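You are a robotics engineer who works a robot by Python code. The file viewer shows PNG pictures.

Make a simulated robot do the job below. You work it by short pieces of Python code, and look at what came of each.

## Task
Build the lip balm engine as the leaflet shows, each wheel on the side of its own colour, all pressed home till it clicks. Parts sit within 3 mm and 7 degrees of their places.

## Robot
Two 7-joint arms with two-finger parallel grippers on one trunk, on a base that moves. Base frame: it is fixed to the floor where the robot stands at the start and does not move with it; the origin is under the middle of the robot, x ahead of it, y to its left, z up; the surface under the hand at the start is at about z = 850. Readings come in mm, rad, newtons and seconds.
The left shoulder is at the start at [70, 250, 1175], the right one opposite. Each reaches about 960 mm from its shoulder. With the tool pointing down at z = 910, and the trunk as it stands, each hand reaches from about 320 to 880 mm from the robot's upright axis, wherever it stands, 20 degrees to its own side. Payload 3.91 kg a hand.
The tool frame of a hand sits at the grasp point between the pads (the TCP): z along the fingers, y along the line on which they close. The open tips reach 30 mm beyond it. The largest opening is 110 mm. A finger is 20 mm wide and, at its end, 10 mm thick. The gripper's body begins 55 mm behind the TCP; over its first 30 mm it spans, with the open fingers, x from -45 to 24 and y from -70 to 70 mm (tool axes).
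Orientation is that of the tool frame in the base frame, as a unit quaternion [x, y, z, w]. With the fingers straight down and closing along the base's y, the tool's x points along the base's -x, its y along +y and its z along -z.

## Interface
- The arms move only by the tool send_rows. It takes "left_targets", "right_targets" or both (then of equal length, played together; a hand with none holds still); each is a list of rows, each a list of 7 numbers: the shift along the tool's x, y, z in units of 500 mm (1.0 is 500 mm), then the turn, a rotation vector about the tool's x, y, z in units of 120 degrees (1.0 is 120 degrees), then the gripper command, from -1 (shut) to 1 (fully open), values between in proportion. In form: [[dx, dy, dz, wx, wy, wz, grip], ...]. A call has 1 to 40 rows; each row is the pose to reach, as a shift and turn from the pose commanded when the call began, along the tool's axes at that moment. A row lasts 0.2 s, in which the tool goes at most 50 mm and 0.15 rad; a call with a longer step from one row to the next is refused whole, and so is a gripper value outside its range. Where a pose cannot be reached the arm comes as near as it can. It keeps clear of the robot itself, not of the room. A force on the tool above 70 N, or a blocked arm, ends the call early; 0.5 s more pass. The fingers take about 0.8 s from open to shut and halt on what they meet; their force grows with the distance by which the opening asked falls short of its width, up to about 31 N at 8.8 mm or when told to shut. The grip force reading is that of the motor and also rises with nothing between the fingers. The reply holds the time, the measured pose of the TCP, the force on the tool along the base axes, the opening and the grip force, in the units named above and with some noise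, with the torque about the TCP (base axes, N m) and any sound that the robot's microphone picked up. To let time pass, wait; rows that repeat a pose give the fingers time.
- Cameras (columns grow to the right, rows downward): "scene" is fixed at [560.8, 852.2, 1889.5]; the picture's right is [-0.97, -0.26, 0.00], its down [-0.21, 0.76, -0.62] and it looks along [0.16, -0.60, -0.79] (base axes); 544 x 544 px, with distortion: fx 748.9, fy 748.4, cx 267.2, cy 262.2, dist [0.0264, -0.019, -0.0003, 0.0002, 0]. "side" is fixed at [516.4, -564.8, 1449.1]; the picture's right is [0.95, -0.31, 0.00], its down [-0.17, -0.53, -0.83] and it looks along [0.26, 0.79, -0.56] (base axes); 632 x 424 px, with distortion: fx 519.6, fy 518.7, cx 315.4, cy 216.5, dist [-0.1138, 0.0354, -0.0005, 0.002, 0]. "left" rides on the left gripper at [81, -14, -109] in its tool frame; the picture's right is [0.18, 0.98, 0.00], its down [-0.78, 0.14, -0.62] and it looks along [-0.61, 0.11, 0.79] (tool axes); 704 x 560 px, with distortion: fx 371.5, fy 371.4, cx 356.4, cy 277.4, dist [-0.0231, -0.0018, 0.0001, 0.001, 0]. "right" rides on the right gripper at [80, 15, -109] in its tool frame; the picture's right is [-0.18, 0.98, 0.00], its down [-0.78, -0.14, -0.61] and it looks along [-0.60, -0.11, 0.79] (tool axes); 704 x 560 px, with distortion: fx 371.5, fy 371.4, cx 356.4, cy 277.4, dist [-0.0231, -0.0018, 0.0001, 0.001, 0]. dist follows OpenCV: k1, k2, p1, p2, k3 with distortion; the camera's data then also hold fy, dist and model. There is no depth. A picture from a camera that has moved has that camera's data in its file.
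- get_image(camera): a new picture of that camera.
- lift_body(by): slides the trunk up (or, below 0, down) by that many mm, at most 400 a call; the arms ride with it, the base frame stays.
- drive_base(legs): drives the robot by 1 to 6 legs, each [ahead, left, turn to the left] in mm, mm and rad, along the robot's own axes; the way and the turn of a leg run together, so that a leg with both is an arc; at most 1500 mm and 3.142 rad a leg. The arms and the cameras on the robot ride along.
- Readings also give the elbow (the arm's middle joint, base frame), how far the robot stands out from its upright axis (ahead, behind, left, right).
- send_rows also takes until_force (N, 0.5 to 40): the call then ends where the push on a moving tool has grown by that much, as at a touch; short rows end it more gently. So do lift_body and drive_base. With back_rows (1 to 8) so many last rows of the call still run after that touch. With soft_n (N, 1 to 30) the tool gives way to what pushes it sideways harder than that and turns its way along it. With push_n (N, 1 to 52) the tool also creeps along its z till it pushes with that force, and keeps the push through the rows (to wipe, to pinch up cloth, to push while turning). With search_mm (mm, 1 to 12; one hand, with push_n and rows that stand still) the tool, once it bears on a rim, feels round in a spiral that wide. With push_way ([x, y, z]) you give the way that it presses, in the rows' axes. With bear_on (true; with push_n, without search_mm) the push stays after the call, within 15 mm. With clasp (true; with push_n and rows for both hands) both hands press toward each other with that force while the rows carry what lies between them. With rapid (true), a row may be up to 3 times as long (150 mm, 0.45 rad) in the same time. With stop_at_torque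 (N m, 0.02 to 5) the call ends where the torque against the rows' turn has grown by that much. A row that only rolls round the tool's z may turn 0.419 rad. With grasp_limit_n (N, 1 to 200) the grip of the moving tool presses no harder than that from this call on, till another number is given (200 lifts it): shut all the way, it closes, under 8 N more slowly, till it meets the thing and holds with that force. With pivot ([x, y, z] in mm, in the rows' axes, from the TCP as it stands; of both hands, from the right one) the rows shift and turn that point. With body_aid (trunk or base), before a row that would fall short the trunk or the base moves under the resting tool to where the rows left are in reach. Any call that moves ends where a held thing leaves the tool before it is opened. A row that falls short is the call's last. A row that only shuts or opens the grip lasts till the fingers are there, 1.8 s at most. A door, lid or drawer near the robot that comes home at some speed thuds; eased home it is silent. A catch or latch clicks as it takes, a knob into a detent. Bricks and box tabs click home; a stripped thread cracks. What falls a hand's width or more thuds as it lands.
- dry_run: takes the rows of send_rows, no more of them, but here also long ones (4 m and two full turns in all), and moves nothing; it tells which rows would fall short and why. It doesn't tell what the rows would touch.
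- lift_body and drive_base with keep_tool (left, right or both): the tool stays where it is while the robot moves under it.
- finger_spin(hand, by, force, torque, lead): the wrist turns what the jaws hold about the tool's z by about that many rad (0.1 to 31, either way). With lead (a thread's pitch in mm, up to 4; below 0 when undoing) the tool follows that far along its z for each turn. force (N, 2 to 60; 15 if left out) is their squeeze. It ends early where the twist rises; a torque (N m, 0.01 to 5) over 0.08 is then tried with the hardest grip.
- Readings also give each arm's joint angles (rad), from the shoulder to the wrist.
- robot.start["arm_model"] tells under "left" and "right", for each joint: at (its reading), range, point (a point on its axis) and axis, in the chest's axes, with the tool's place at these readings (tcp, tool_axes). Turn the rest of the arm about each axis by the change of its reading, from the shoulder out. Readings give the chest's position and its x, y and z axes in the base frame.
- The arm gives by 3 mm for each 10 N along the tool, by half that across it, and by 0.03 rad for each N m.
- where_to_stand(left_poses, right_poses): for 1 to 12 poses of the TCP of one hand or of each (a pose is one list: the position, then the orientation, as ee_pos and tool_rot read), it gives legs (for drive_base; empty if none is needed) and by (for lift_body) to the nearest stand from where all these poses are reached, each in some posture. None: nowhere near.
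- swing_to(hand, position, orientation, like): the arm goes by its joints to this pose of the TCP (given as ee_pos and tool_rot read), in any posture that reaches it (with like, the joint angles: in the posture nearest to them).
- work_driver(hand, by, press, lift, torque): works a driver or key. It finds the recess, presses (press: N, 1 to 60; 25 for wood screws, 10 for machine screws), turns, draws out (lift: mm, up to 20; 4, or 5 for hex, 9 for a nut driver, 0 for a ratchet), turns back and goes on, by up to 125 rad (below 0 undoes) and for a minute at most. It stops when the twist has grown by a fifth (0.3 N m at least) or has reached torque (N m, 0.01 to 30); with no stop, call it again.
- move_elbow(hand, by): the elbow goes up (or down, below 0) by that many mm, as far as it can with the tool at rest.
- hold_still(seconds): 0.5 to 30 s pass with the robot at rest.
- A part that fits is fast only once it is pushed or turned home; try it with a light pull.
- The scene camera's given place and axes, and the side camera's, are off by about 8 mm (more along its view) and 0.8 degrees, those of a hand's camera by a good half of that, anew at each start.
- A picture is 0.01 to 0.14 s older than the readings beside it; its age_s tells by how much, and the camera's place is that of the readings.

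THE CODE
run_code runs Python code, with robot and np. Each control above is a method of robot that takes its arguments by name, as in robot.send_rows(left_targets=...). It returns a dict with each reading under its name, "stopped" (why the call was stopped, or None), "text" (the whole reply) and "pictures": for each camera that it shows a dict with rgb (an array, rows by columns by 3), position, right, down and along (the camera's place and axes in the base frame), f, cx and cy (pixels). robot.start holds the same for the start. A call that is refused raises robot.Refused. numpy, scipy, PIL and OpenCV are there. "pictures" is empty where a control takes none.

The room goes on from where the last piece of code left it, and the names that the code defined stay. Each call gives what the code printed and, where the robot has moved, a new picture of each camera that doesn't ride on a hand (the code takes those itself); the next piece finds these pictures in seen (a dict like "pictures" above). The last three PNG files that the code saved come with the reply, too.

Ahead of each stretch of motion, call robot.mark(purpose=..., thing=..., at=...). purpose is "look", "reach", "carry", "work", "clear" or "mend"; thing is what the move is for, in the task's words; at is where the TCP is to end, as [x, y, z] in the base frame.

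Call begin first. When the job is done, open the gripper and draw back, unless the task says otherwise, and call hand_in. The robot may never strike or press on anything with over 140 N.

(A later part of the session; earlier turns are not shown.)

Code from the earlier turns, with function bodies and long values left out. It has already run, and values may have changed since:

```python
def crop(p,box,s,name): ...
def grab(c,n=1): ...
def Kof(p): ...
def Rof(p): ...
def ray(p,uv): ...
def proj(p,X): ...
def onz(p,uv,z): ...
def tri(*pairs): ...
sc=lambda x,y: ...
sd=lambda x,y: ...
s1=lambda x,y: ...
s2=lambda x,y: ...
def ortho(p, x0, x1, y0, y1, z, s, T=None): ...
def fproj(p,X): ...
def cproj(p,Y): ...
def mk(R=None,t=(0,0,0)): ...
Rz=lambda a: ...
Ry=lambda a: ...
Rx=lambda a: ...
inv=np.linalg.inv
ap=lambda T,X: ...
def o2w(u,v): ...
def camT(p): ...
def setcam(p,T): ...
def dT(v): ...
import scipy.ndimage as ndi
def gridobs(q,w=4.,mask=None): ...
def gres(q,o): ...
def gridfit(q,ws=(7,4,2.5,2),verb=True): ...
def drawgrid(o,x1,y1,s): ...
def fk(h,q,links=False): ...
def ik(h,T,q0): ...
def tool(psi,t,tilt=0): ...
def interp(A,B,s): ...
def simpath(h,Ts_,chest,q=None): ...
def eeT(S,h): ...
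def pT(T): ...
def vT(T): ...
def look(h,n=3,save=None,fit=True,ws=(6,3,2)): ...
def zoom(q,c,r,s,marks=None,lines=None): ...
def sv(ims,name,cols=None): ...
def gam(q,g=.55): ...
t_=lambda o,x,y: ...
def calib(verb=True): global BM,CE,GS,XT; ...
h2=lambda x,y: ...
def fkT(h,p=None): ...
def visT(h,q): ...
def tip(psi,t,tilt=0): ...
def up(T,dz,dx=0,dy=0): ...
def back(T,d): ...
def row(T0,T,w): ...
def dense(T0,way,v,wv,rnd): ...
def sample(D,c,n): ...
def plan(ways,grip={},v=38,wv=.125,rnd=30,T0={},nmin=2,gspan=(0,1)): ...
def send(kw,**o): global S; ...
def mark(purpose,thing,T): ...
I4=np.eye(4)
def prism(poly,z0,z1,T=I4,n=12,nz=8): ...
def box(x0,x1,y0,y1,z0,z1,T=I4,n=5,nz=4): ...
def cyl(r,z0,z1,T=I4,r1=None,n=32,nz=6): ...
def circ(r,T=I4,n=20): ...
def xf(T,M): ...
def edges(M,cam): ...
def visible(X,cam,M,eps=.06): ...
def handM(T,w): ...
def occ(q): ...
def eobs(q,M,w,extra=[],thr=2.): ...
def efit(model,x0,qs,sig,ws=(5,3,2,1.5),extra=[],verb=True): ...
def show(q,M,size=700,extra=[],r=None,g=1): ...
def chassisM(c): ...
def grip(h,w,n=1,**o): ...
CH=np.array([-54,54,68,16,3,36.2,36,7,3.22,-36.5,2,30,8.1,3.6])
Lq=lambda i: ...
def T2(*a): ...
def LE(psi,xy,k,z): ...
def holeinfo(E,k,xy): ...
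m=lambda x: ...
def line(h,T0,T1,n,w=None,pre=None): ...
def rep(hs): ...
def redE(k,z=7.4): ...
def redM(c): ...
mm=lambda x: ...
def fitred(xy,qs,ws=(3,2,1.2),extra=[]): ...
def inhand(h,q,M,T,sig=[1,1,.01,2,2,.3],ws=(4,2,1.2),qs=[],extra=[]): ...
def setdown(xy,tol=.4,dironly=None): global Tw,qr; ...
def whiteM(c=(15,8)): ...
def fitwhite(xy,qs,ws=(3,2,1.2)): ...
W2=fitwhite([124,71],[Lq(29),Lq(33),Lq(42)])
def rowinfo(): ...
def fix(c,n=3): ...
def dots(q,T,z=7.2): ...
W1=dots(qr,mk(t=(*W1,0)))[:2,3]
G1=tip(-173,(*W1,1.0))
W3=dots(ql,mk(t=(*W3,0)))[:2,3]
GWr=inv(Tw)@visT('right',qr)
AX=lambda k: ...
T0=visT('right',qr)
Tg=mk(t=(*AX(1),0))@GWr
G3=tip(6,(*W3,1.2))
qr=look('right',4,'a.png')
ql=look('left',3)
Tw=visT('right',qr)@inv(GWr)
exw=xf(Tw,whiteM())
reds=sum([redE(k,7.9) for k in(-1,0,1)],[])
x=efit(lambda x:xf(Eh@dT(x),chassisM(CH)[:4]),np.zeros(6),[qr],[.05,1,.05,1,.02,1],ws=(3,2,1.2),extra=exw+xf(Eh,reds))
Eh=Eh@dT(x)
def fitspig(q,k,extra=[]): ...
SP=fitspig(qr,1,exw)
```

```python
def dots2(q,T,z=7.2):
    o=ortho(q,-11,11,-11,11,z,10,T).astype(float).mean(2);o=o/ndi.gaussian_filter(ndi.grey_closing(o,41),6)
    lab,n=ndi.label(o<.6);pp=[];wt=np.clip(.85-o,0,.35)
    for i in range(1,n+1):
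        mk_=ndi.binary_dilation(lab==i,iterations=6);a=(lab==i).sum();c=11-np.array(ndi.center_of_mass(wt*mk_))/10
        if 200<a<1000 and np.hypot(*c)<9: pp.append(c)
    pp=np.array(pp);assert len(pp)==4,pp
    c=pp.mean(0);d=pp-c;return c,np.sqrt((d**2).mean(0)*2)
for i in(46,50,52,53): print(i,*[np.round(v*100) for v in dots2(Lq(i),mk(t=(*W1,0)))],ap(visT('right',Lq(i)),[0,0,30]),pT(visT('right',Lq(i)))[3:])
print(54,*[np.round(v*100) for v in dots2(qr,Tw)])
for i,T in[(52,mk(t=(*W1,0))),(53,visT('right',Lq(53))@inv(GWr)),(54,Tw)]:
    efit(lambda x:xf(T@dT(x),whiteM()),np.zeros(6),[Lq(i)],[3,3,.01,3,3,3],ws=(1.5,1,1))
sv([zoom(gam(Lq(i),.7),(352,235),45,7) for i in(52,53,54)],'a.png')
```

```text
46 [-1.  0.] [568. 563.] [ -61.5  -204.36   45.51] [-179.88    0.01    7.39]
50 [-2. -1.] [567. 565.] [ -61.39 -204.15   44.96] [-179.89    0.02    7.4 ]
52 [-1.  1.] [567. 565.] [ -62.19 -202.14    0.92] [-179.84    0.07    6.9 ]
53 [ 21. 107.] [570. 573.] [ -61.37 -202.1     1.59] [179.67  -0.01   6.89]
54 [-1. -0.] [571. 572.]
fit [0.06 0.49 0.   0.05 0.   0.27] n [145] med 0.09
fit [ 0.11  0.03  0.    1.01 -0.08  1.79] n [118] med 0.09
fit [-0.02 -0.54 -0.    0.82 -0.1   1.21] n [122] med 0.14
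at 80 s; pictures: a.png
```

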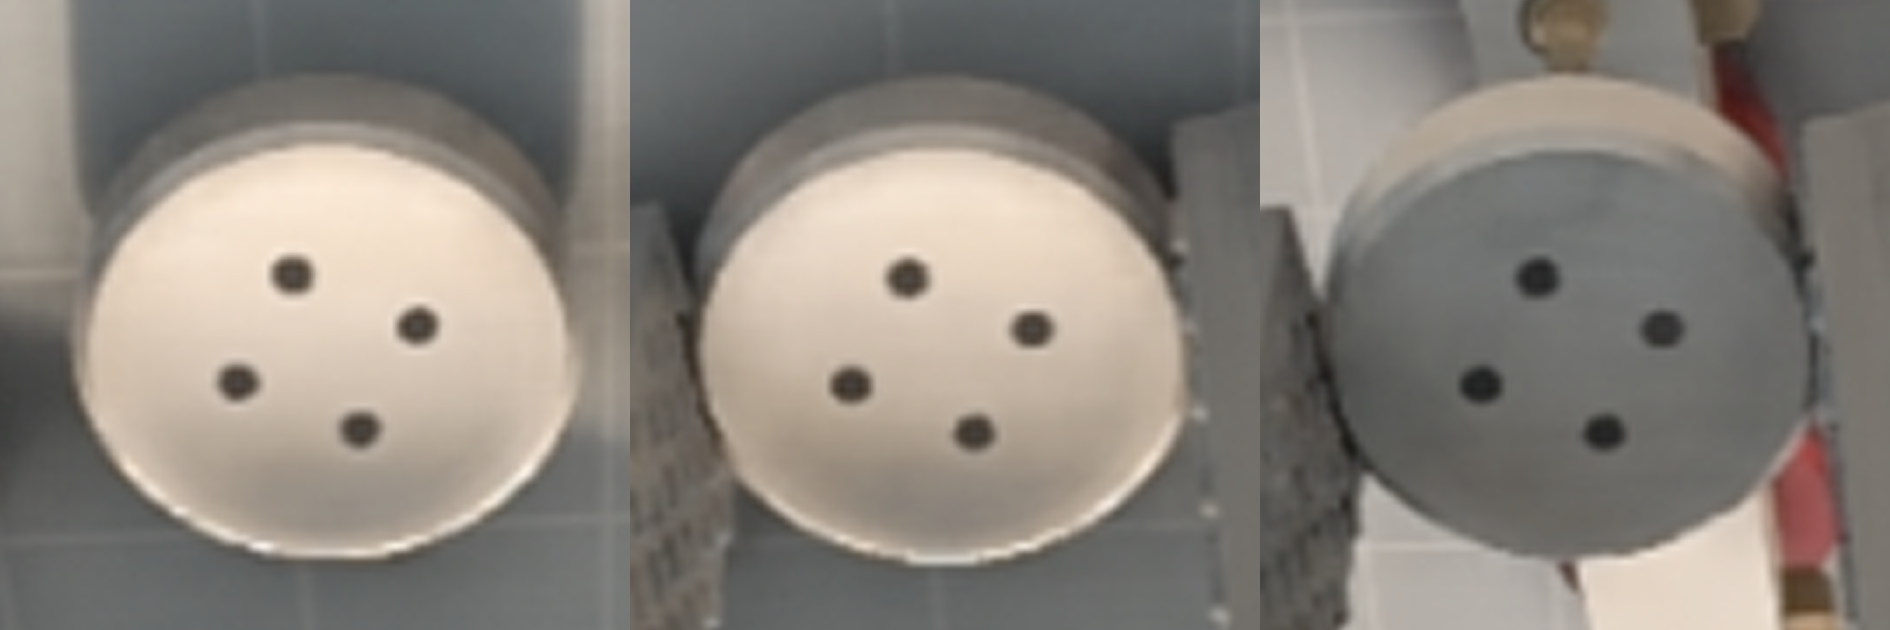

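```python
def whitepose(q,T):
    for it in range(3):
        c,r=dots2(q,T);X=ap(T,[*c,7.2]);X2=q['position']+(X-q['position'])*5.66/(.35*r[0]+.65*r[1])
        T=mk(t=X2-ap(T,[0,0,7.2]))@T
    return T
Tw=whitepose(qr,Tw);GWr=inv(Tw)@visT('right',qr);print(pT(inv(GWr)))
SP=AX(1)+[0,-.3]
kw=plan({'right':[mk(t=(*SP,51.5))@GWr]},v=12,T0={'right':visT('right',qr)})
kw['left_targets']=[row(I4,I4,0)]*len(kw['right_targets'])
send(kw)
qr=look('right',3);ql=look('left',3)
Tw=visT('right',qr)@inv(GWr);print('err',pT(Tw)-[*SP,0,0,0,0])
Twl=whitepose(ql,mk(t=(*W3,0)));GWl=inv(Twl)@visT('left',ql);print(pT(Twl),pT(inv(GWl)))
```

```text
[   0.23   -0.12   30.3  -179.68   -0.05    6.89]
t 81.3
  right tip [ 98.46 -26.85  51.69] F [ 0.2  -0.36  0.  ] M [-0.03  0.    0.01] w 29.0 gf 31.6 q [ 1.54  0.25 -1.64  1.27 -1.58  1.5   0.9 ]
  left tip [-140.32  205.69   -0.27] F [-1.35 -1.51  1.8 ] M [-0.04  0.04  0.01] w 28.8 gf 30.8 q [ 1.27  0.93 -1.52  2.23  1.31 -1.53  1.42]
grid n 287 in 276 med 0.061 moved [ 0.07  0.11 -0.09] [ 0.21 -0.26  0.03]
right LOG 56 cam in ee [  81.09   14.89 -109.18  -38.1     0.02  100.29]
grid n 91 in 77 med 0.045 moved [-0.08  0.12  0.1 ] [ 0.7  -1.15 -1.47]
left LOG 57 cam in ee [  80.86  -15.04 -110.48  -37.89   -0.06   79.82]
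err [ 0.37 -0.28 51.11  0.01  0.06 -0.  ]
[-142.02  206.42    0.36    0.      0.      0.  ] [  -0.17    0.14   29.96 -179.93   -0.01 -173.76]
at 81 s; pictures: scene, side
```

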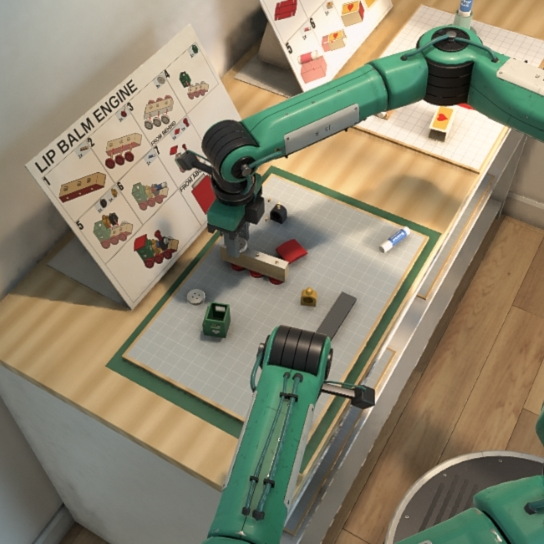

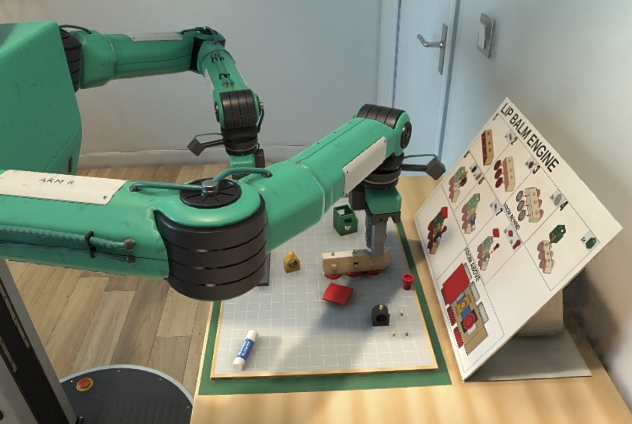

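```python
T0=visT('right',qr);e=SP-Tw[:2,3]
mark('work','white wheel',mk(t=(*SP,44.5))@GWr)
send(line('right',T0,up(T0,-9,*e),5,pre=up(T0,-1,*e)),until_force=4)
qr=look('right',3,'a.png');Tw=whitepose(qr,visT('right',qr)@inv(GWr));print('err',pT(Tw)-[*SP,0,0,0,0])
```

```text
t 83.1 | heard: snap | stopped in row 6 (right hand): the force on the tool changed by as much as was asked; the commanded pose now lies on the row's line, as far along as the tool got
  right tip [ 98.76 -24.77  46.66] F [-0.39 -0.11  0.4 ] M [0.03 0.01 0.03] w 29.0 gf 31.2 q [ 1.53  0.25 -1.64  1.27 -1.59  1.49  0.9 ]
grid n 273 in 256 med 0.058 moved [-0.02  0.08 -0.09] [ 1.98 -0.35  0.69]
right LOG 58 cam in ee [  82.07   14.83 -110.24  -37.9     0.07  100.26]
err [ 0.01  0.17 45.57 -0.03  0.06  0.  ]
at 83 s; pictures: scene, side, a.png
```

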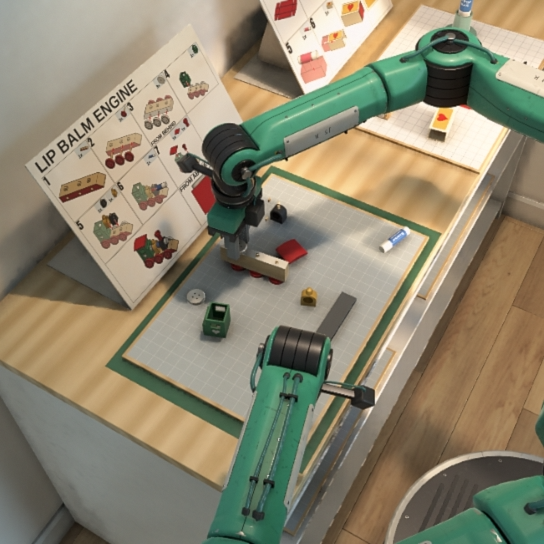

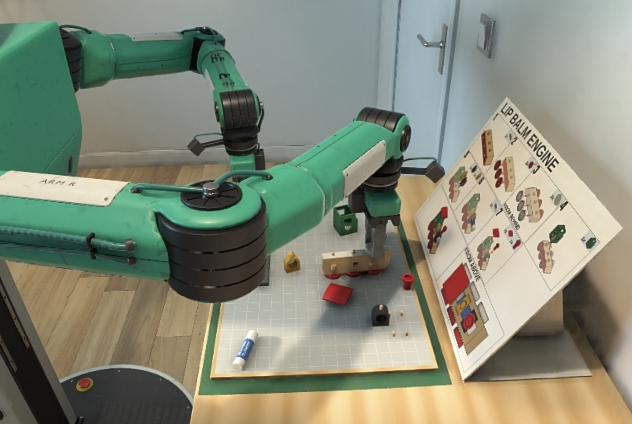

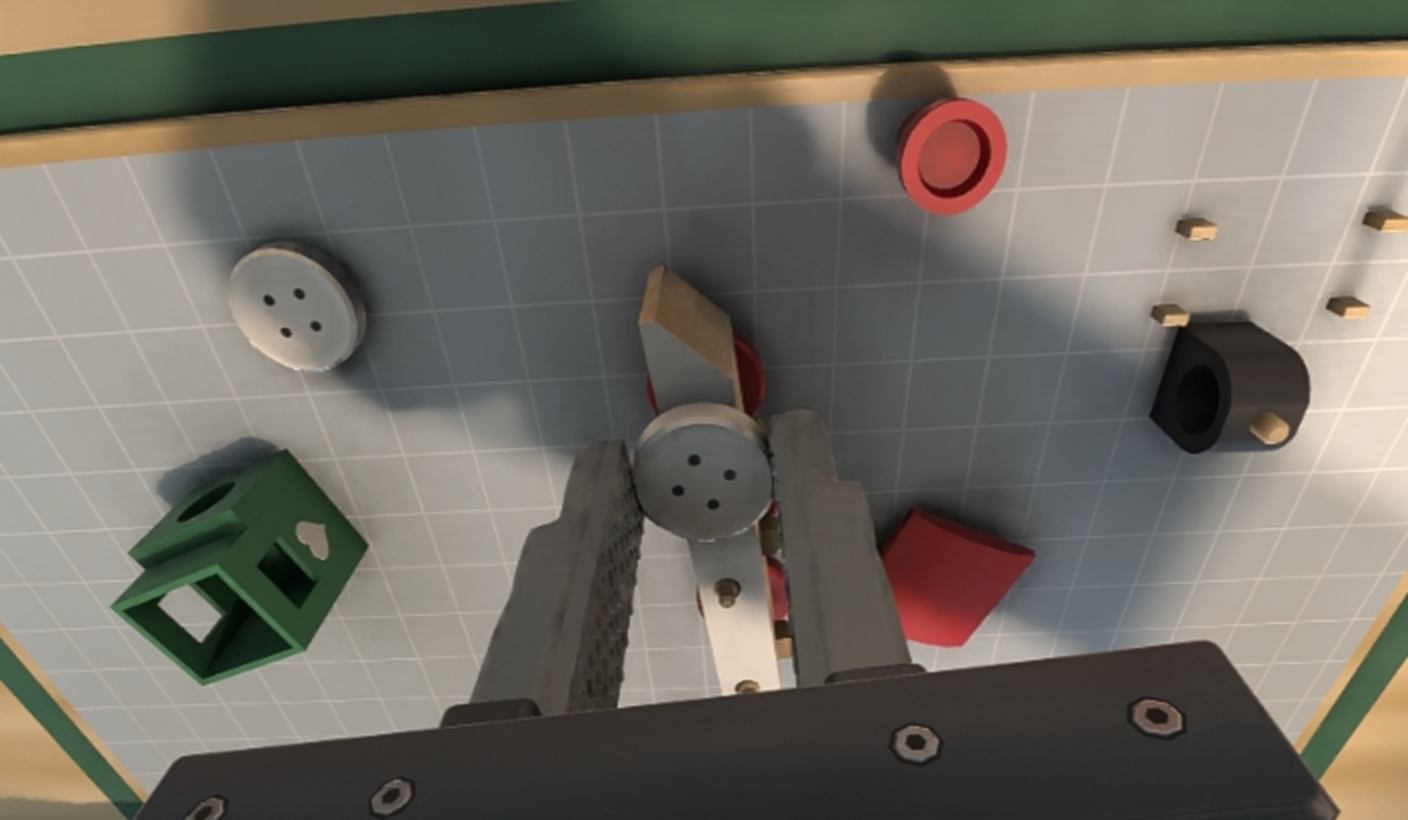

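```python
T0=visT('right',qr)
send(line('right',T0,up(T0,-8),4),until_force=10)
qr=look('right',3);Tw=whitepose(qr,visT('right',qr)@inv(GWr));print('err',pT(Tw)-[*SP,0,0,0,0])
exw=xf(Tw,whiteM())
x=efit(lambda x:xf(Eh@dT(x),chassisM(CH)[:4]),np.zeros(6),[qr],[.3,1,.3,1,.3,1],ws=(3,2,1.2),extra=exw+xf(Eh,reds))
qs_=fix('side');sv([zoom(qs_,(355,255),40,9),zoom(fix('scene'),(255,260),40,9)],'b.png')
```

```text
t 84.7 | stopped in row 4 (right hand): the force on the tool changed by as much as was asked; the commanded pose now lies on the row's line, as far along as the tool got
  right tip [ 98.23 -23.35  46.18] F [ 0.96 -0.46  2.3 ] M [-0.03 -0.06 -0.01] w 29.0 gf 30.6 q [ 1.53  0.25 -1.64  1.27 -1.59  1.49  0.91]
grid n 268 in 257 med 0.055 moved [ 0.01  0.08 -0.12] [ 3.44 -1.03 -0.35]
right LOG 59 cam in ee [  81.14   13.29 -109.85  -37.91    0.05  100.31]
err [ 0.61  0.08 45.43 -0.08 -0.09 -0.03]
fit [ 0.03  0.18 -0.29  0.56 -0.07  0.2 ] n [120] med 0.18
at 85 s; pictures: scene, side, b.png
```

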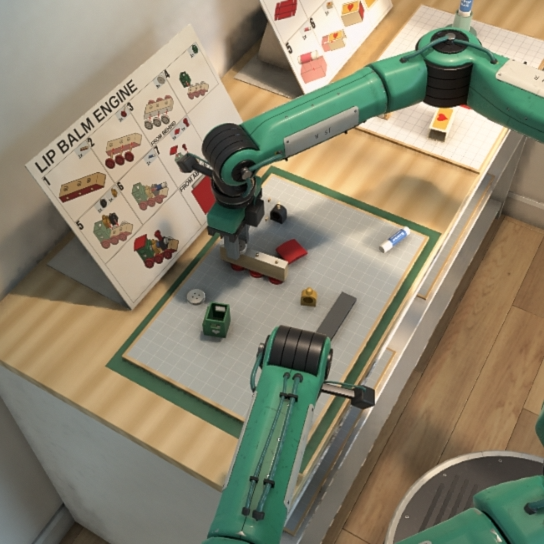

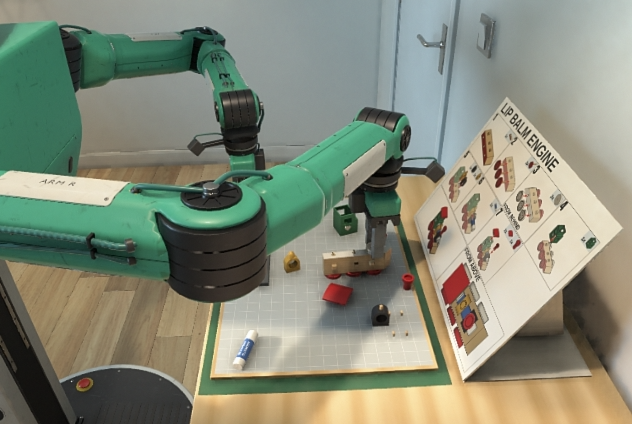

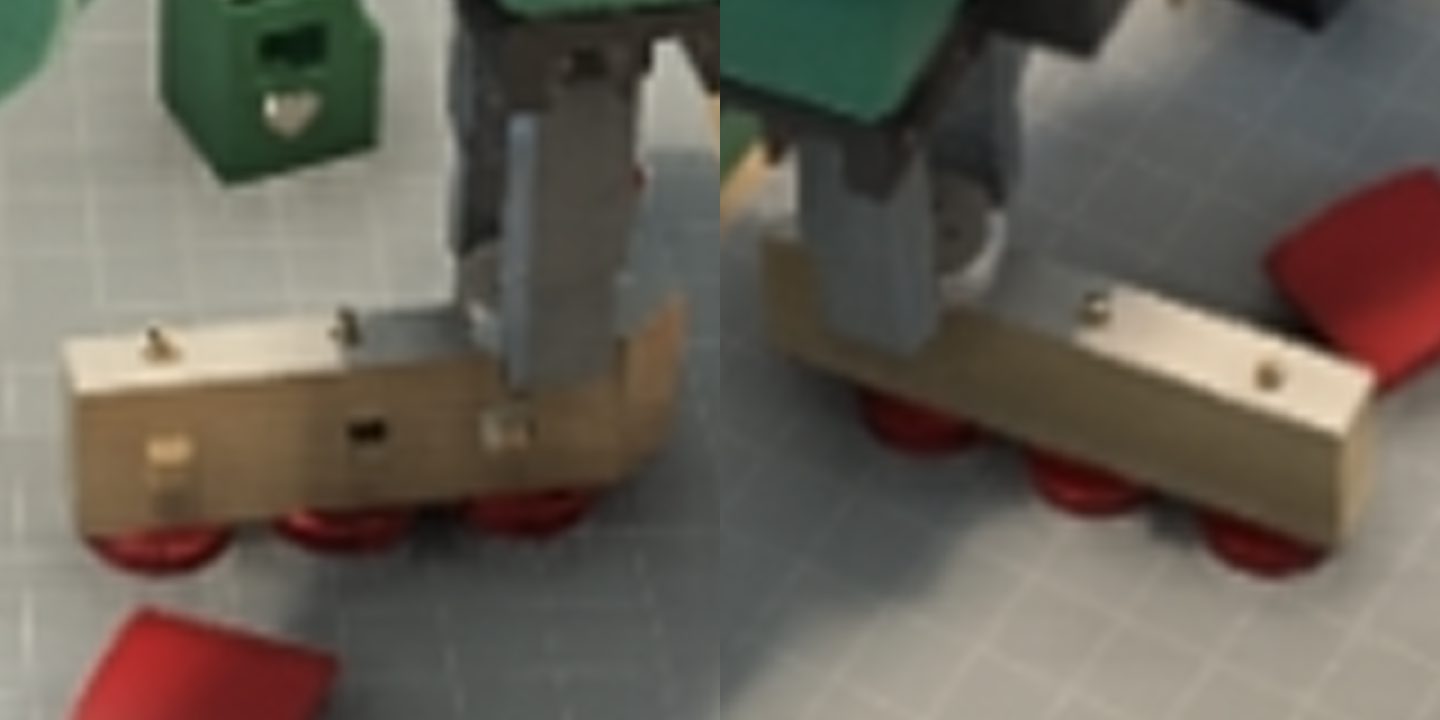

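```python
Eh=Eh@dT(x*[0,1,0,1,0,1])
EH2=mk(Rx(45),(10,-20,110));GA2=tip(0,(18,0,-2))
RP=mk((EH2@GA2)[:3,:3],(25,-185,140))@mk(t=(0,0,-30))
T0=visT('right',qr);mark('clear','white wheel',RP)
send({'right_targets':[row(T0,up(T0,z),w) for z,w in[(0,25),(0,32),(1,44)]]})
send(plan({'right':[up(T0,45),RP]},{'right':70},T0={'right':T0},wv=.14,rnd=22,gspan=(.2,.8)))
ql=look('left',2);T0=visT('left',ql);Tg=mk(t=(*AX(-1),0))@GWl
mark('carry','white wheel',up(Tg,45.4))
send(plan({'left':[up(T0,80),up(Tg,96),up(Tg,88)]},T0={'left':T0},v=34,rnd=35))
ql=look('left',4,'a.png');qr=look('right',3,'c.png')
Twl=whitepose(ql,visT('left',ql)@inv(GWl));GWl=inv(Twl)@visT('left',ql);print(pT(inv(GWl)))
exw=xf(Twl,whiteM())
def whiteE(k): return xf(mk(Rx(-90),(36*k,19.4,7)),whiteM())
x=efit(lambda x:xf(Eh@dT(x),chassisM(CH)[:4]),np.zeros(6),[ql],[.05,1,.05,1,.02,1],ws=(3,2,1.2),extra=exw+xf(Eh,reds+whiteE(1)));Eh=Eh@dT(x)
def showspig(q,xy,ex): return show(q,xf(mk(t=(*xy,0)),[cyl(1.95,44.6,48.4,n=14,nz=6),cyl(1.5,48.4,49.2,n=14,nz=0)]),extra=ex,g=.8)
sv([show(ql,xf(Eh,chassisM(CH)+reds+whiteE(1)),extra=exw),showspig(ql,AX(-1),exw)],'b.png')
```

```text
t 86.0
  right tip [ 97.3  -24.72  46.1 ] F [-0.19  0.67 -0.2 ] M [ 0.    0.02 -0.02] w 44.3 gf 0.0 q [ 1.53  0.25 -1.64  1.27 -1.59  1.49  0.9 ]
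t 92.0
  right tip [  26.12 -182.85  139.78] F [-0.19  0.67 -0.6 ] M [ 0.01  0.01 -0.02] w 70.2 gf 0.0 q [ 1.35  0.97 -1.32  1.71 -1.06  1.15 -2.53]
grid n 91 in 75 med 0.045 moved [0.09 0.13 0.09] [-0.32 -1.   -0.47]
left LOG 60 cam in ee [  81.03  -15.84 -109.58  -38.14   -0.04   79.75]
t 95.8
  left tip [ 28.62 -32.91  87.22] F [-0.41  0.72  0.  ] M [-0.02 -0.01  0.  ] w 28.8 gf 31.1 q [ 1.48  0.21 -1.45  1.47  1.46 -1.66  1.36]
grid n 348 in 334 med 0.036 moved [ 0.07 -0.01  0.05] [ 0.36 -0.68 -1.23]
left LOG 61 cam in ee [  81.83  -14.65 -108.68  -38.15    0.06   79.74]
grid n 292 in 283 med 0.031 moved [ 0.08  0.03 -0.1 ] [-1.62 -0.51 -1.66]
right LOG 62 cam in ee [  79.12   15.8  -108.99  -37.96   -0.05  100.32]
[  -0.11    0.13   29.86 -179.93   -0.01 -173.76]
fit [ 0.   -0.1   0.   -0.    0.    0.12] n [95] med 0.25
at 96 s; pictures: scene, side, a.png, c.png, b.png
```

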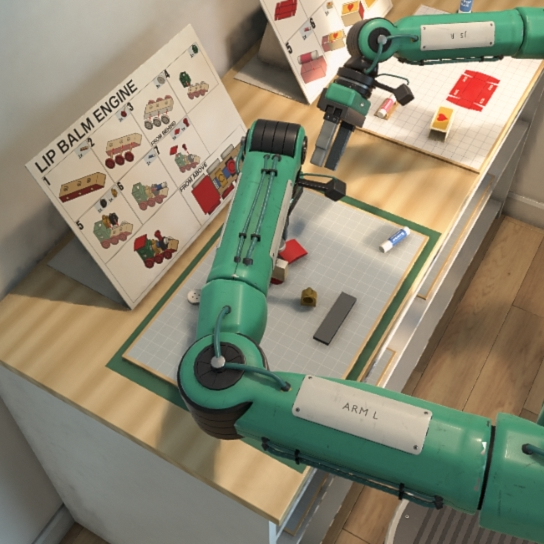

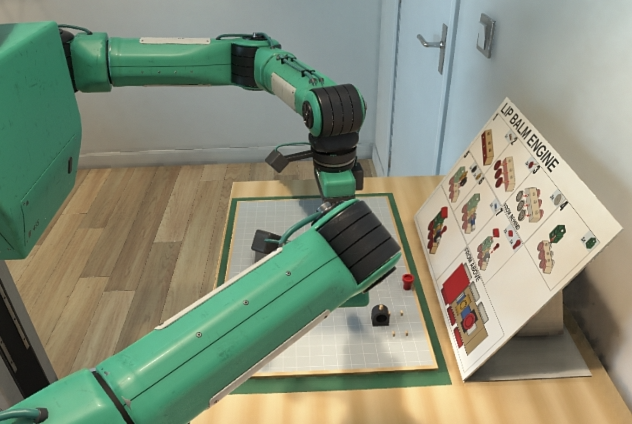

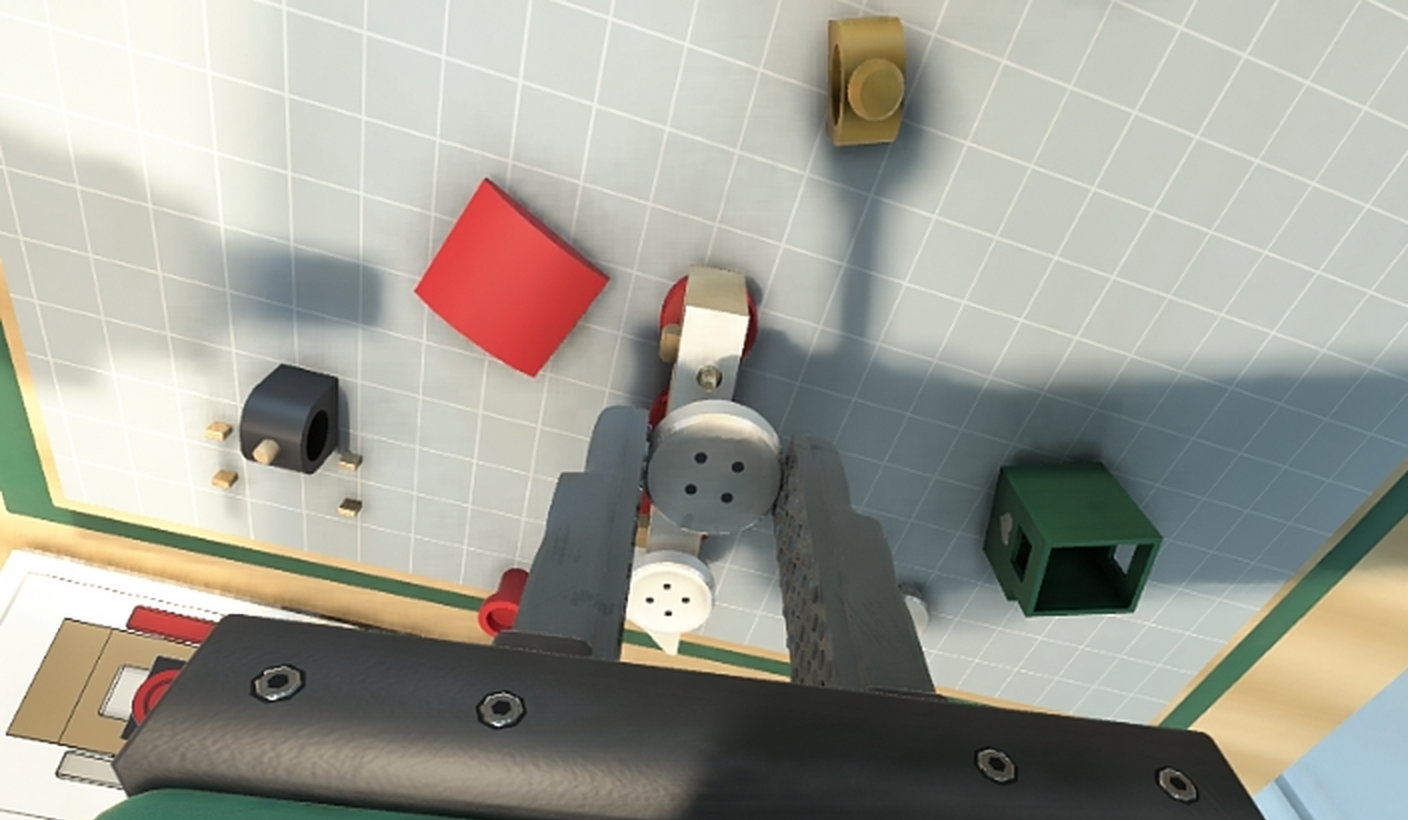

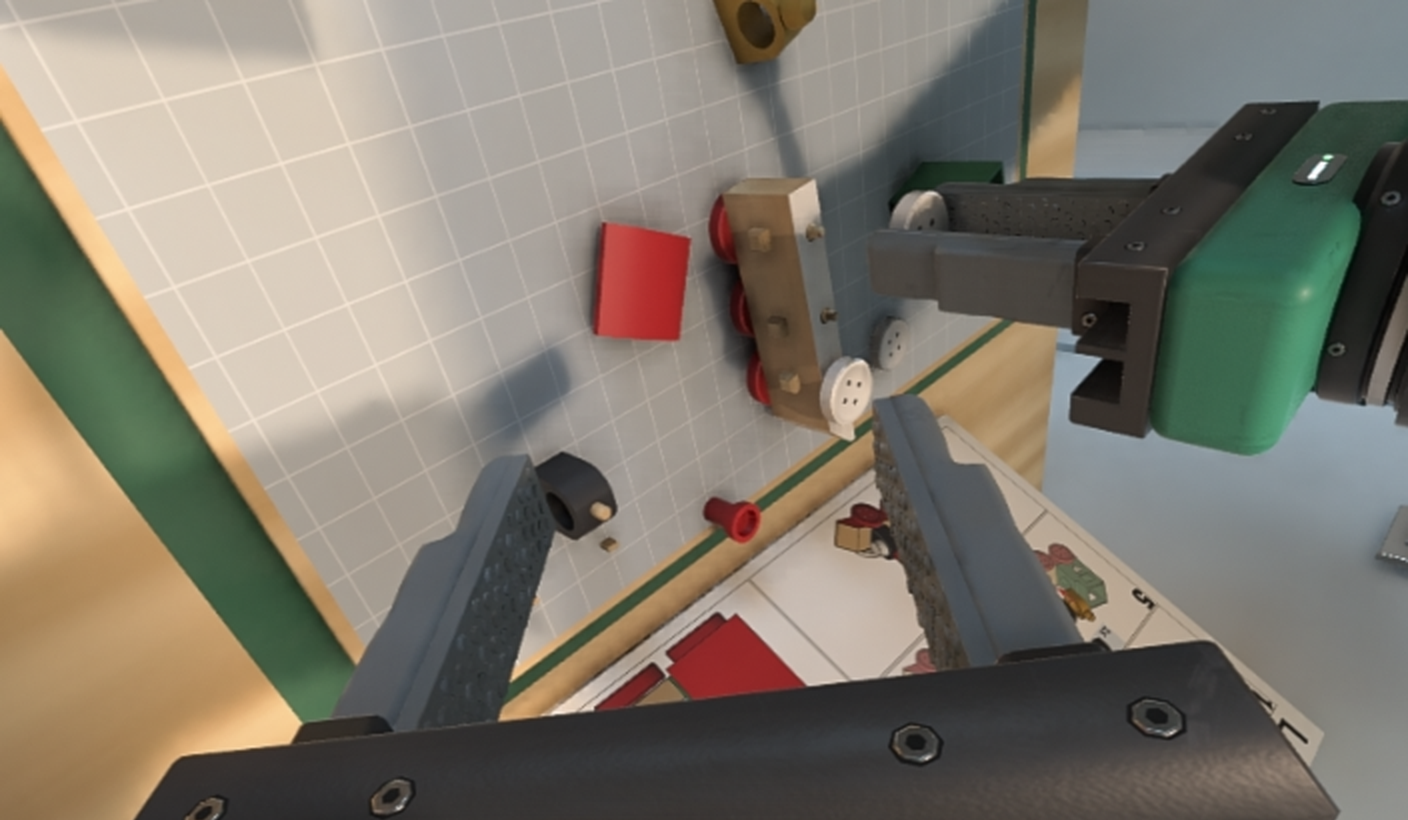

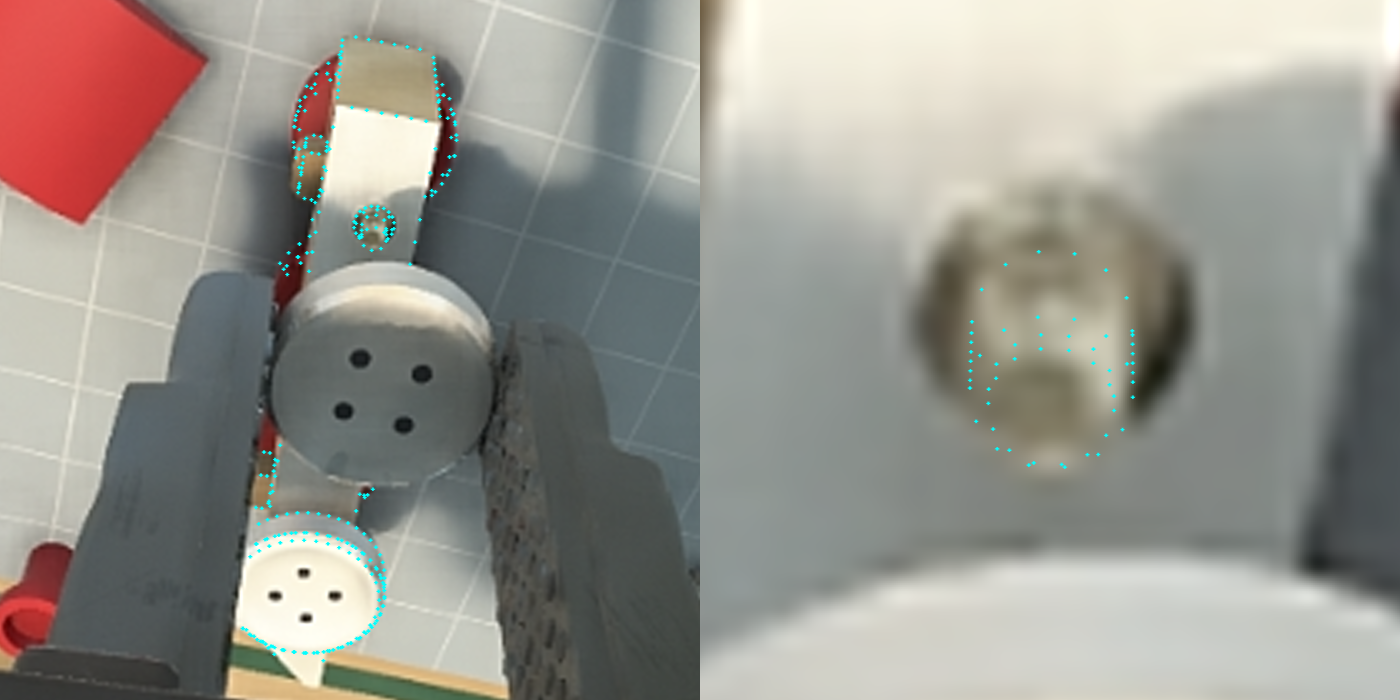

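```python
QQ={}
def align(h,q,Gp,Tp,dz,tol=.6,v=12,nmax=3):
    # bring the held part (tool = part @ Gp) to dz above its seat Tp, checking by the hand camera
    for it in range(nmax):
        T0=visT(h,q);Tg=up(Tp,dz-.4*it)@Gp
        send(plan({h:[Tg]},v=v,T0={h:T0}) if it==0 else line(h,T0,Tg,1))
        q=look(h,3);e=pT(inv(Tp)@visT(h,q)@inv(Gp));print('part - seat',e)
        if np.hypot(*e[:2])<tol: break
    return q,np.hypot(*e[:2])<tol*1.4
def press(h,q,Gp,Tp,over=4,f=6,n=5):
    T0=visT(h,q);e=Tp[:3,3]-(T0@inv(Gp))[:3,3]
    send(line(h,T0,up(T0,e[2]-over,*e[:2]),n,pre=up(T0,-1,*e[:2])),until_force=f)
    q=look(h,3);e=pT(inv(Tp)@visT(h,q)@inv(Gp));print('part - seat',e);return q
SP=AX(-1)+[0,-.1];Tp=mk(t=(*SP,45.4))
ql,ok=align('left',ql,GWl,Tp,6.3,tol=.7)
if ok:
    mark('work','white wheel',Tp@GWl);ql=press('left',ql,GWl,Tp,over=5,f=7)
qr=look('right',2);sv(zoom(gam(qr,.8),(400,150),80,5),'a.png')
```

```text
t 97.1
  left tip [ 28.69 -34.48  52.16] F [-0.44  0.09 -0.1 ] M [-0.01  0.01  0.02] w 28.8 gf 31.1 q [ 1.43  0.21 -1.48  1.46  1.42 -1.61  1.36]
grid n 308 in 290 med 0.037 moved [-0.05  0.07  0.14] [ 0.12 -1.01 -0.98]
left LOG 63 cam in ee [  81.07  -14.94 -110.08  -38.05   -0.04   79.71]
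part - seat [-0.12 -0.18  7.14  0.03 -0.12 -0.07]
t 99.0 | heard: snap | stopped in row 6 (left hand): the force on the tool changed by as much as was asked; the commanded pose now lies on the row's line, as far along as the tool got
  left tip [ 28.42 -33.54  44.62] F [-0.33 -0.3  -0.3 ] M [ 0.03 -0.01 -0.01] w 28.8 gf 31.3 q [ 1.42  0.2  -1.48  1.45  1.41 -1.61  1.35]
grid n 280 in 266 med 0.037 moved [ 0.01 -0.04  0.14] [-0.77 -0.05 -0.59]
left LOG 64 cam in ee [  82.57  -14.47 -109.38  -38.09    0.07   79.65]
part - seat [ 0.76 -0.13 -0.21  0.06 -0.09 -0.07]
grid n 265 in 259 med 0.024 moved [ 0.09  0.04 -0.09] [-1.7  -0.46 -1.57]
right LOG 65 cam in ee [  79.21   15.78 -109.01  -37.95   -0.05  100.31]
at 99 s; pictures: scene, side, a.png
```

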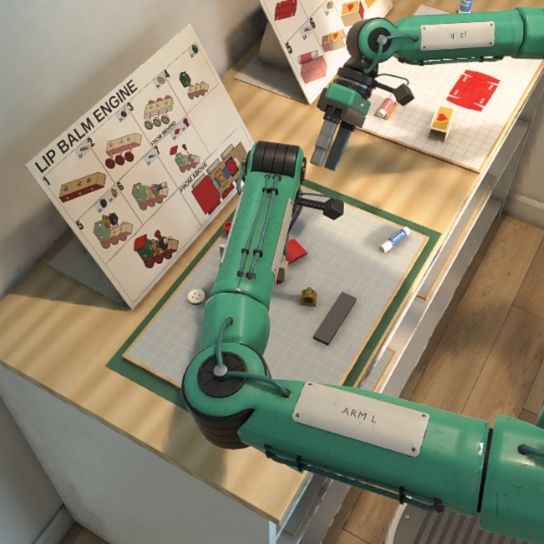

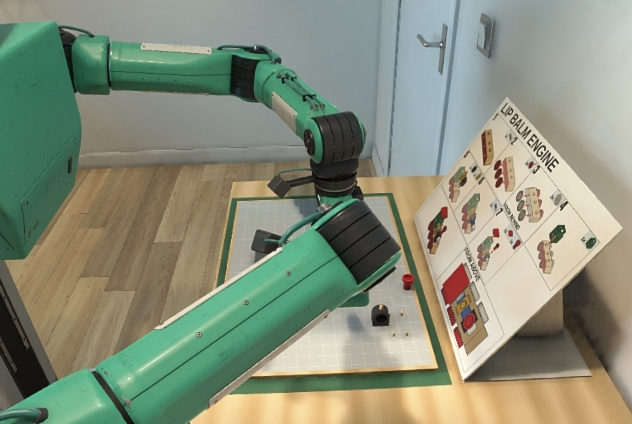

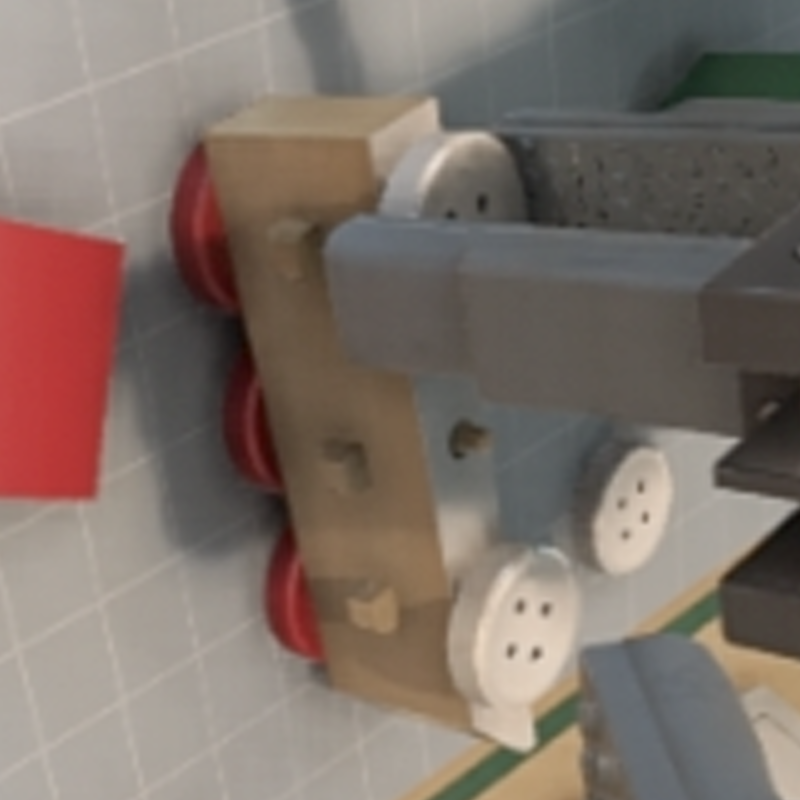

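```python
def release(h,q,w0,w1,thing):
    T0=visT(h,q);mark('clear',thing,up(T0,30))
    send({h+'_targets':[row(T0,up(T0,z),w) for z,w in[(0,max(w0-4,0)),(0,w0+3),(.5,w1)]]});return T0
T0=release('left',ql,29,44,'white wheel')
G2=tip(6,(*W2,1.5));mark('reach','white wheel',G2)
send(plan({'left':[up(T0,30),up(G2,72),up(G2,30)]},T0={'left':T0},v=30,rnd=16))
ql=look('left',3);W2=dots(ql,mk(t=(*W2,0)))[:2,3];G2=tip(6,(*W2,1.5))
send(plan({'left':[up(G2,15),G2]},T0={'left':visT('left',ql)},v=15,rnd=8))
ql=look('left',2);e=ap(visT('left',ql),[0,0,30])-[*W2,0];print(e);assert e[2]<3.3 and np.hypot(*e[:2])<3
grip('left',0)
ql=look('left',3);Twl=whitepose(ql,mk(t=(*W2,0)));GWl=inv(Twl)@visT('left',ql);print(pT(Twl),pT(inv(GWl)))
T0=visT('left',ql);Tg=mk(t=(*AX(0),0))@GWl
mark('carry','white wheel',up(Tg,45.4))
send(plan({'left':[up(T0,80),up(Tg,86)]},T0={'left':T0},v=30,rnd=22))
ql=look('left',4);qr=look('right',2)
Twl=whitepose(ql,visT('left',ql)@inv(GWl));GWl=inv(Twl)@visT('left',ql);print(pT(inv(GWl)))
exw=xf(Twl,whiteM())
x=efit(lambda x:xf(Eh@dT(x),chassisM(CH)[:1]),np.zeros(6),[ql,qr],[.05,1,.05,1,.02,1],ws=(3,2,1.2),extra=exw+xf(Eh,reds+whiteE(1)+whiteE(-1)));Eh=Eh@dT(x)
sv([show(ql,xf(Eh,chassisM(CH)+reds+whiteE(1)+whiteE(-1)),extra=exw),showspig(ql,AX(0),exw)],'b.png')
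```

```text
t 100.1
  left tip [ 28.8  -34.41  44.67] F [-0.4   0.31  0.2 ] M [-0.04 -0.01  0.03] w 44.0 gf 0.0 q [ 1.41  0.21 -1.48  1.46  1.41 -1.61  1.35]
t 102.3
  left tip [124.83  72.35  30.11] F [0.46 0.96 0.3 ] M [-0.02 -0.01  0.03] w 44.0 gf 0.0 q [ 1.41  0.31 -1.46  1.23  1.41 -1.57  1.02]
grid n 127 in 116 med 0.029 moved [-0.11  0.05  0.17] [-0.38 -0.65 -1.17]
left LOG 66 cam in ee [  79.76  -14.24 -109.07  -37.95   -0.1    79.77]
dots centre [0.01 0.04] radius [5.61 5.63 5.7  5.62] ang -37.5
t 103.4
  left tip [126.01  73.02  -0.21] F [0.11 0.34 0.2 ] M [-0.   -0.02  0.03] w 44.0 gf 0.1 q [ 1.37  0.3  -1.48  1.21  1.38 -1.54  1.01]
grid n 108 in 96 med 0.03 moved [-0.06  0.11  0.  ] [-0.73 -1.5  -2.56]
left LOG 67 cam in ee [  79.49  -13.23 -109.07  -38.01    0.11   79.95]
[-0.31  0.47  1.  ]
t 104.0 | left_mean force: [0.23, 0.3, 0.04] | right_mean force: [0.22, 0.01, 0.32]
  left tip [124.04  71.61   2.11] F [ 0.48  0.13 -0.7 ] M [-0.02 -0.01  0.01] w 29.1 gf 31.0 q [ 1.37  0.3  -1.48  1.21  1.38 -1.54  1.  ]
grid n 109 in 94 med 0.035 moved [-0.02  0.05  0.18] [-0.38 -1.22  0.23]
left LOG 68 cam in ee [  82.08  -14.01 -111.98  -38.01    0.03   79.77]
[123.91  71.38   0.32   0.     0.     0.  ] [  -0.59    0.08   30.89  179.54    0.15 -174.14]
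t 106.2
  left tip [ 63.42 -30.95  86.75] F [ 0.77  0.21 -0.1 ] M [-0.01  0.02 -0.02] w 29.1 gf 30.3 q [ 1.48  0.17 -1.44  1.33  1.45 -1.66  1.25]
grid n 303 in 288 med 0.031 moved [-0.08  0.03  0.11] [ 0.01 -0.58 -1.23]
left LOG 69 cam in ee [  80.69  -15.02 -109.09  -37.97    0.11   79.8 ]
grid n 286 in 276 med 0.028 moved [ 0.08  0.04 -0.1 ] [-1.67 -0.51 -1.69]
right LOG 70 cam in ee [  79.12   15.8  -108.99  -37.96   -0.05  100.32]
[  -0.62    0.08   30.95  179.54    0.15 -174.14]
fit [ 0.01  0.34  0.01  0.05 -0.    0.05] n [65, 101] med 0.17
at 106 s; pictures: scene, side, b.png
```

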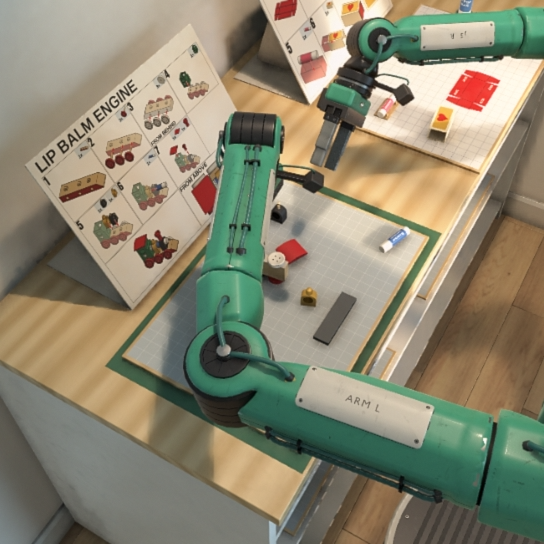

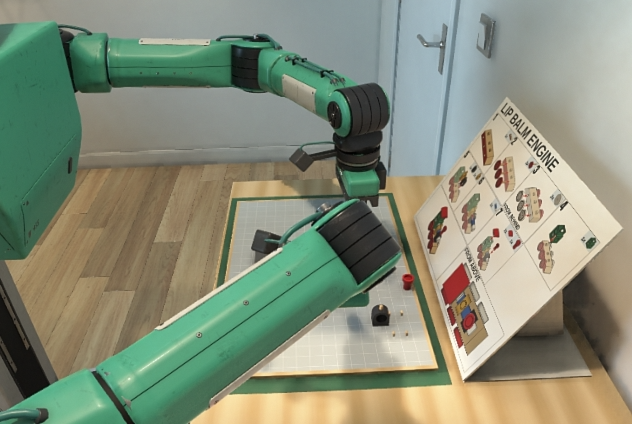

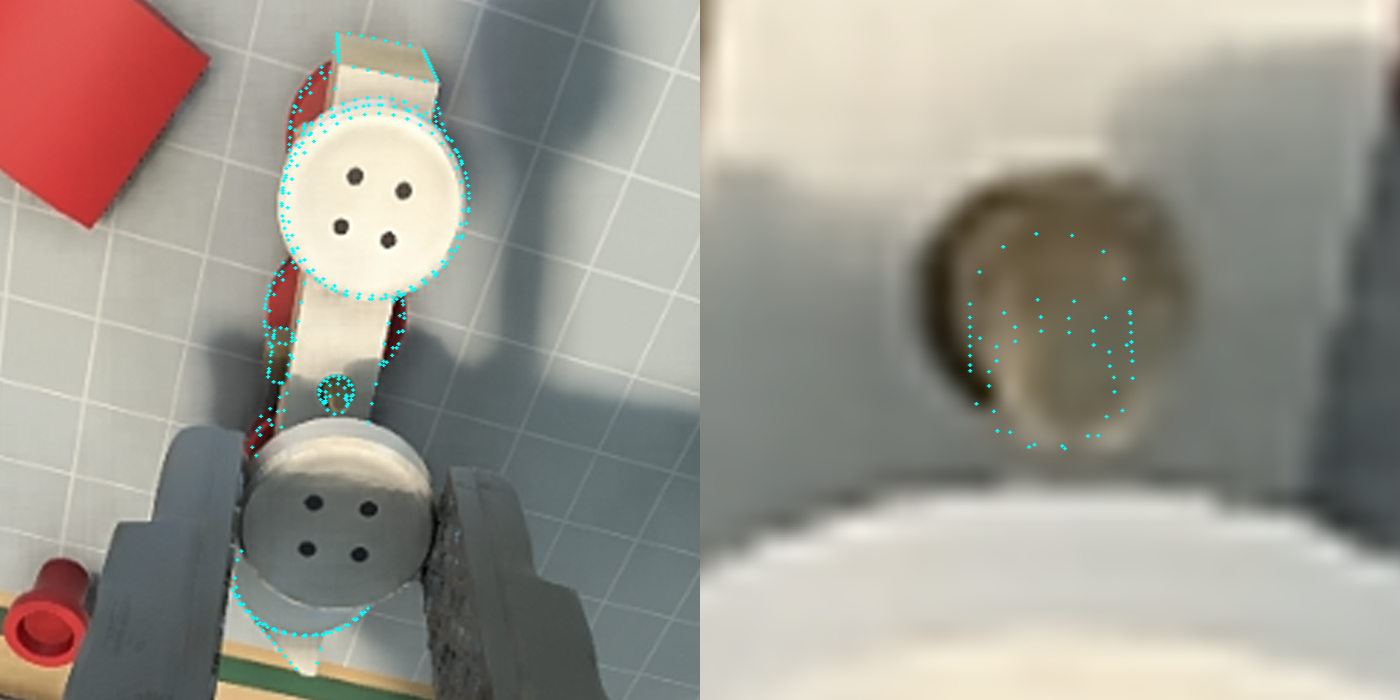

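```python
SP=AX(0)+[.2,.45];Tp=mk(t=(*SP,45.3))
ql,ok=align('left',ql,GWl,Tp,6.3,tol=.7)
if ok:
    mark('work','white wheel',Tp@GWl);ql=press('left',ql,GWl,Tp,over=5,f=7)
qr=look('right',2);sv(zoom(gam(qr,.8),(400,150),80,5),'a.png')
# the stand
bm=lambda x:[box(-x[3],x[3],-x[4],x[4],0,x[5],mk(Rz(x[2]),(x[0],x[1],0)),n=[8,25,8,25],nz=2)]
BAR=efit(bm,[-100,-14,0,14,52,8],[Lq(8),Lq(38),Lq(46),Lq(51),Lq(3)],[2,2,1,1,1,2],ws=(4,2.5,1.5))
sv([show(Lq(i),bm(BAR),500,g=.7) for i in(8,38,51)],'b.png')
```

```text
t 107.8
  left tip [ 65.14 -29.39  52.13] F [0.44 1.05 0.3 ] M [0.02 0.01 0.02] w 29.1 gf 31.2 q [ 1.43  0.18 -1.46  1.33  1.41 -1.62  1.25]
grid n 259 in 239 med 0.035 moved [-0.1  -0.01  0.07] [ 0.39 -0.95 -1.47]
left LOG 71 cam in ee [  81.59  -15.79 -108.52  -37.87    0.02   79.71]
part - seat [ 0.62  0.82  6.62 -0.34 -0.13 -0.01]
t 108.4
  left tip [ 64.47 -30.52  50.56] F [ 0.13 -0.48 -1.  ] M [ 0.03 -0.06  0.02] w 29.1 gf 30.9 q [ 1.43  0.17 -1.46  1.32  1.41 -1.63  1.24]
grid n 258 in 239 med 0.034 moved [ 0.02 -0.01  0.13] [ 0.24 -0.38 -1.68]
left LOG 72 cam in ee [  81.05  -15.56 -108.81  -37.98   -0.11   79.66]
part - seat [-0.   -0.45  5.38  0.19  0.21 -0.01]
t 110.3 | heard: snap | stopped in row 6 (left hand): the force on the tool changed by as much as was asked; the commanded pose now lies on the row's line, as far along as the tool got
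  left tip [ 65.33 -28.29  45.27] F [ 0.03 -0.1   0.8 ] M [ 0.02 -0.    0.  ] w 29.1 gf 30.7 q [ 1.42  0.17 -1.46  1.32  1.4  -1.62  1.24]
grid n 249 in 231 med 0.037 moved [ 0.03 -0.04  0.06] [-1.13 -1.39 -2.01]
left LOG 73 cam in ee [  80.08  -14.07 -109.29  -37.99   -0.05   79.7 ]
part - seat [ 0.27  0.07 -0.29  0.19  0.21 -0.01]
grid n 270 in 262 med 0.032 moved [ 0.08  0.04 -0.1 ] [-1.63 -0.5  -1.65]
right LOG 74 cam in ee [  79.21   15.78 -109.01  -37.95   -0.05  100.31]
fit [-99.67 -14.06  -0.14  13.81  51.78   7.95] n [41, 59, 71, 14, 85] med 0.2
at 110 s; pictures: scene, side, a.png, b.png
```

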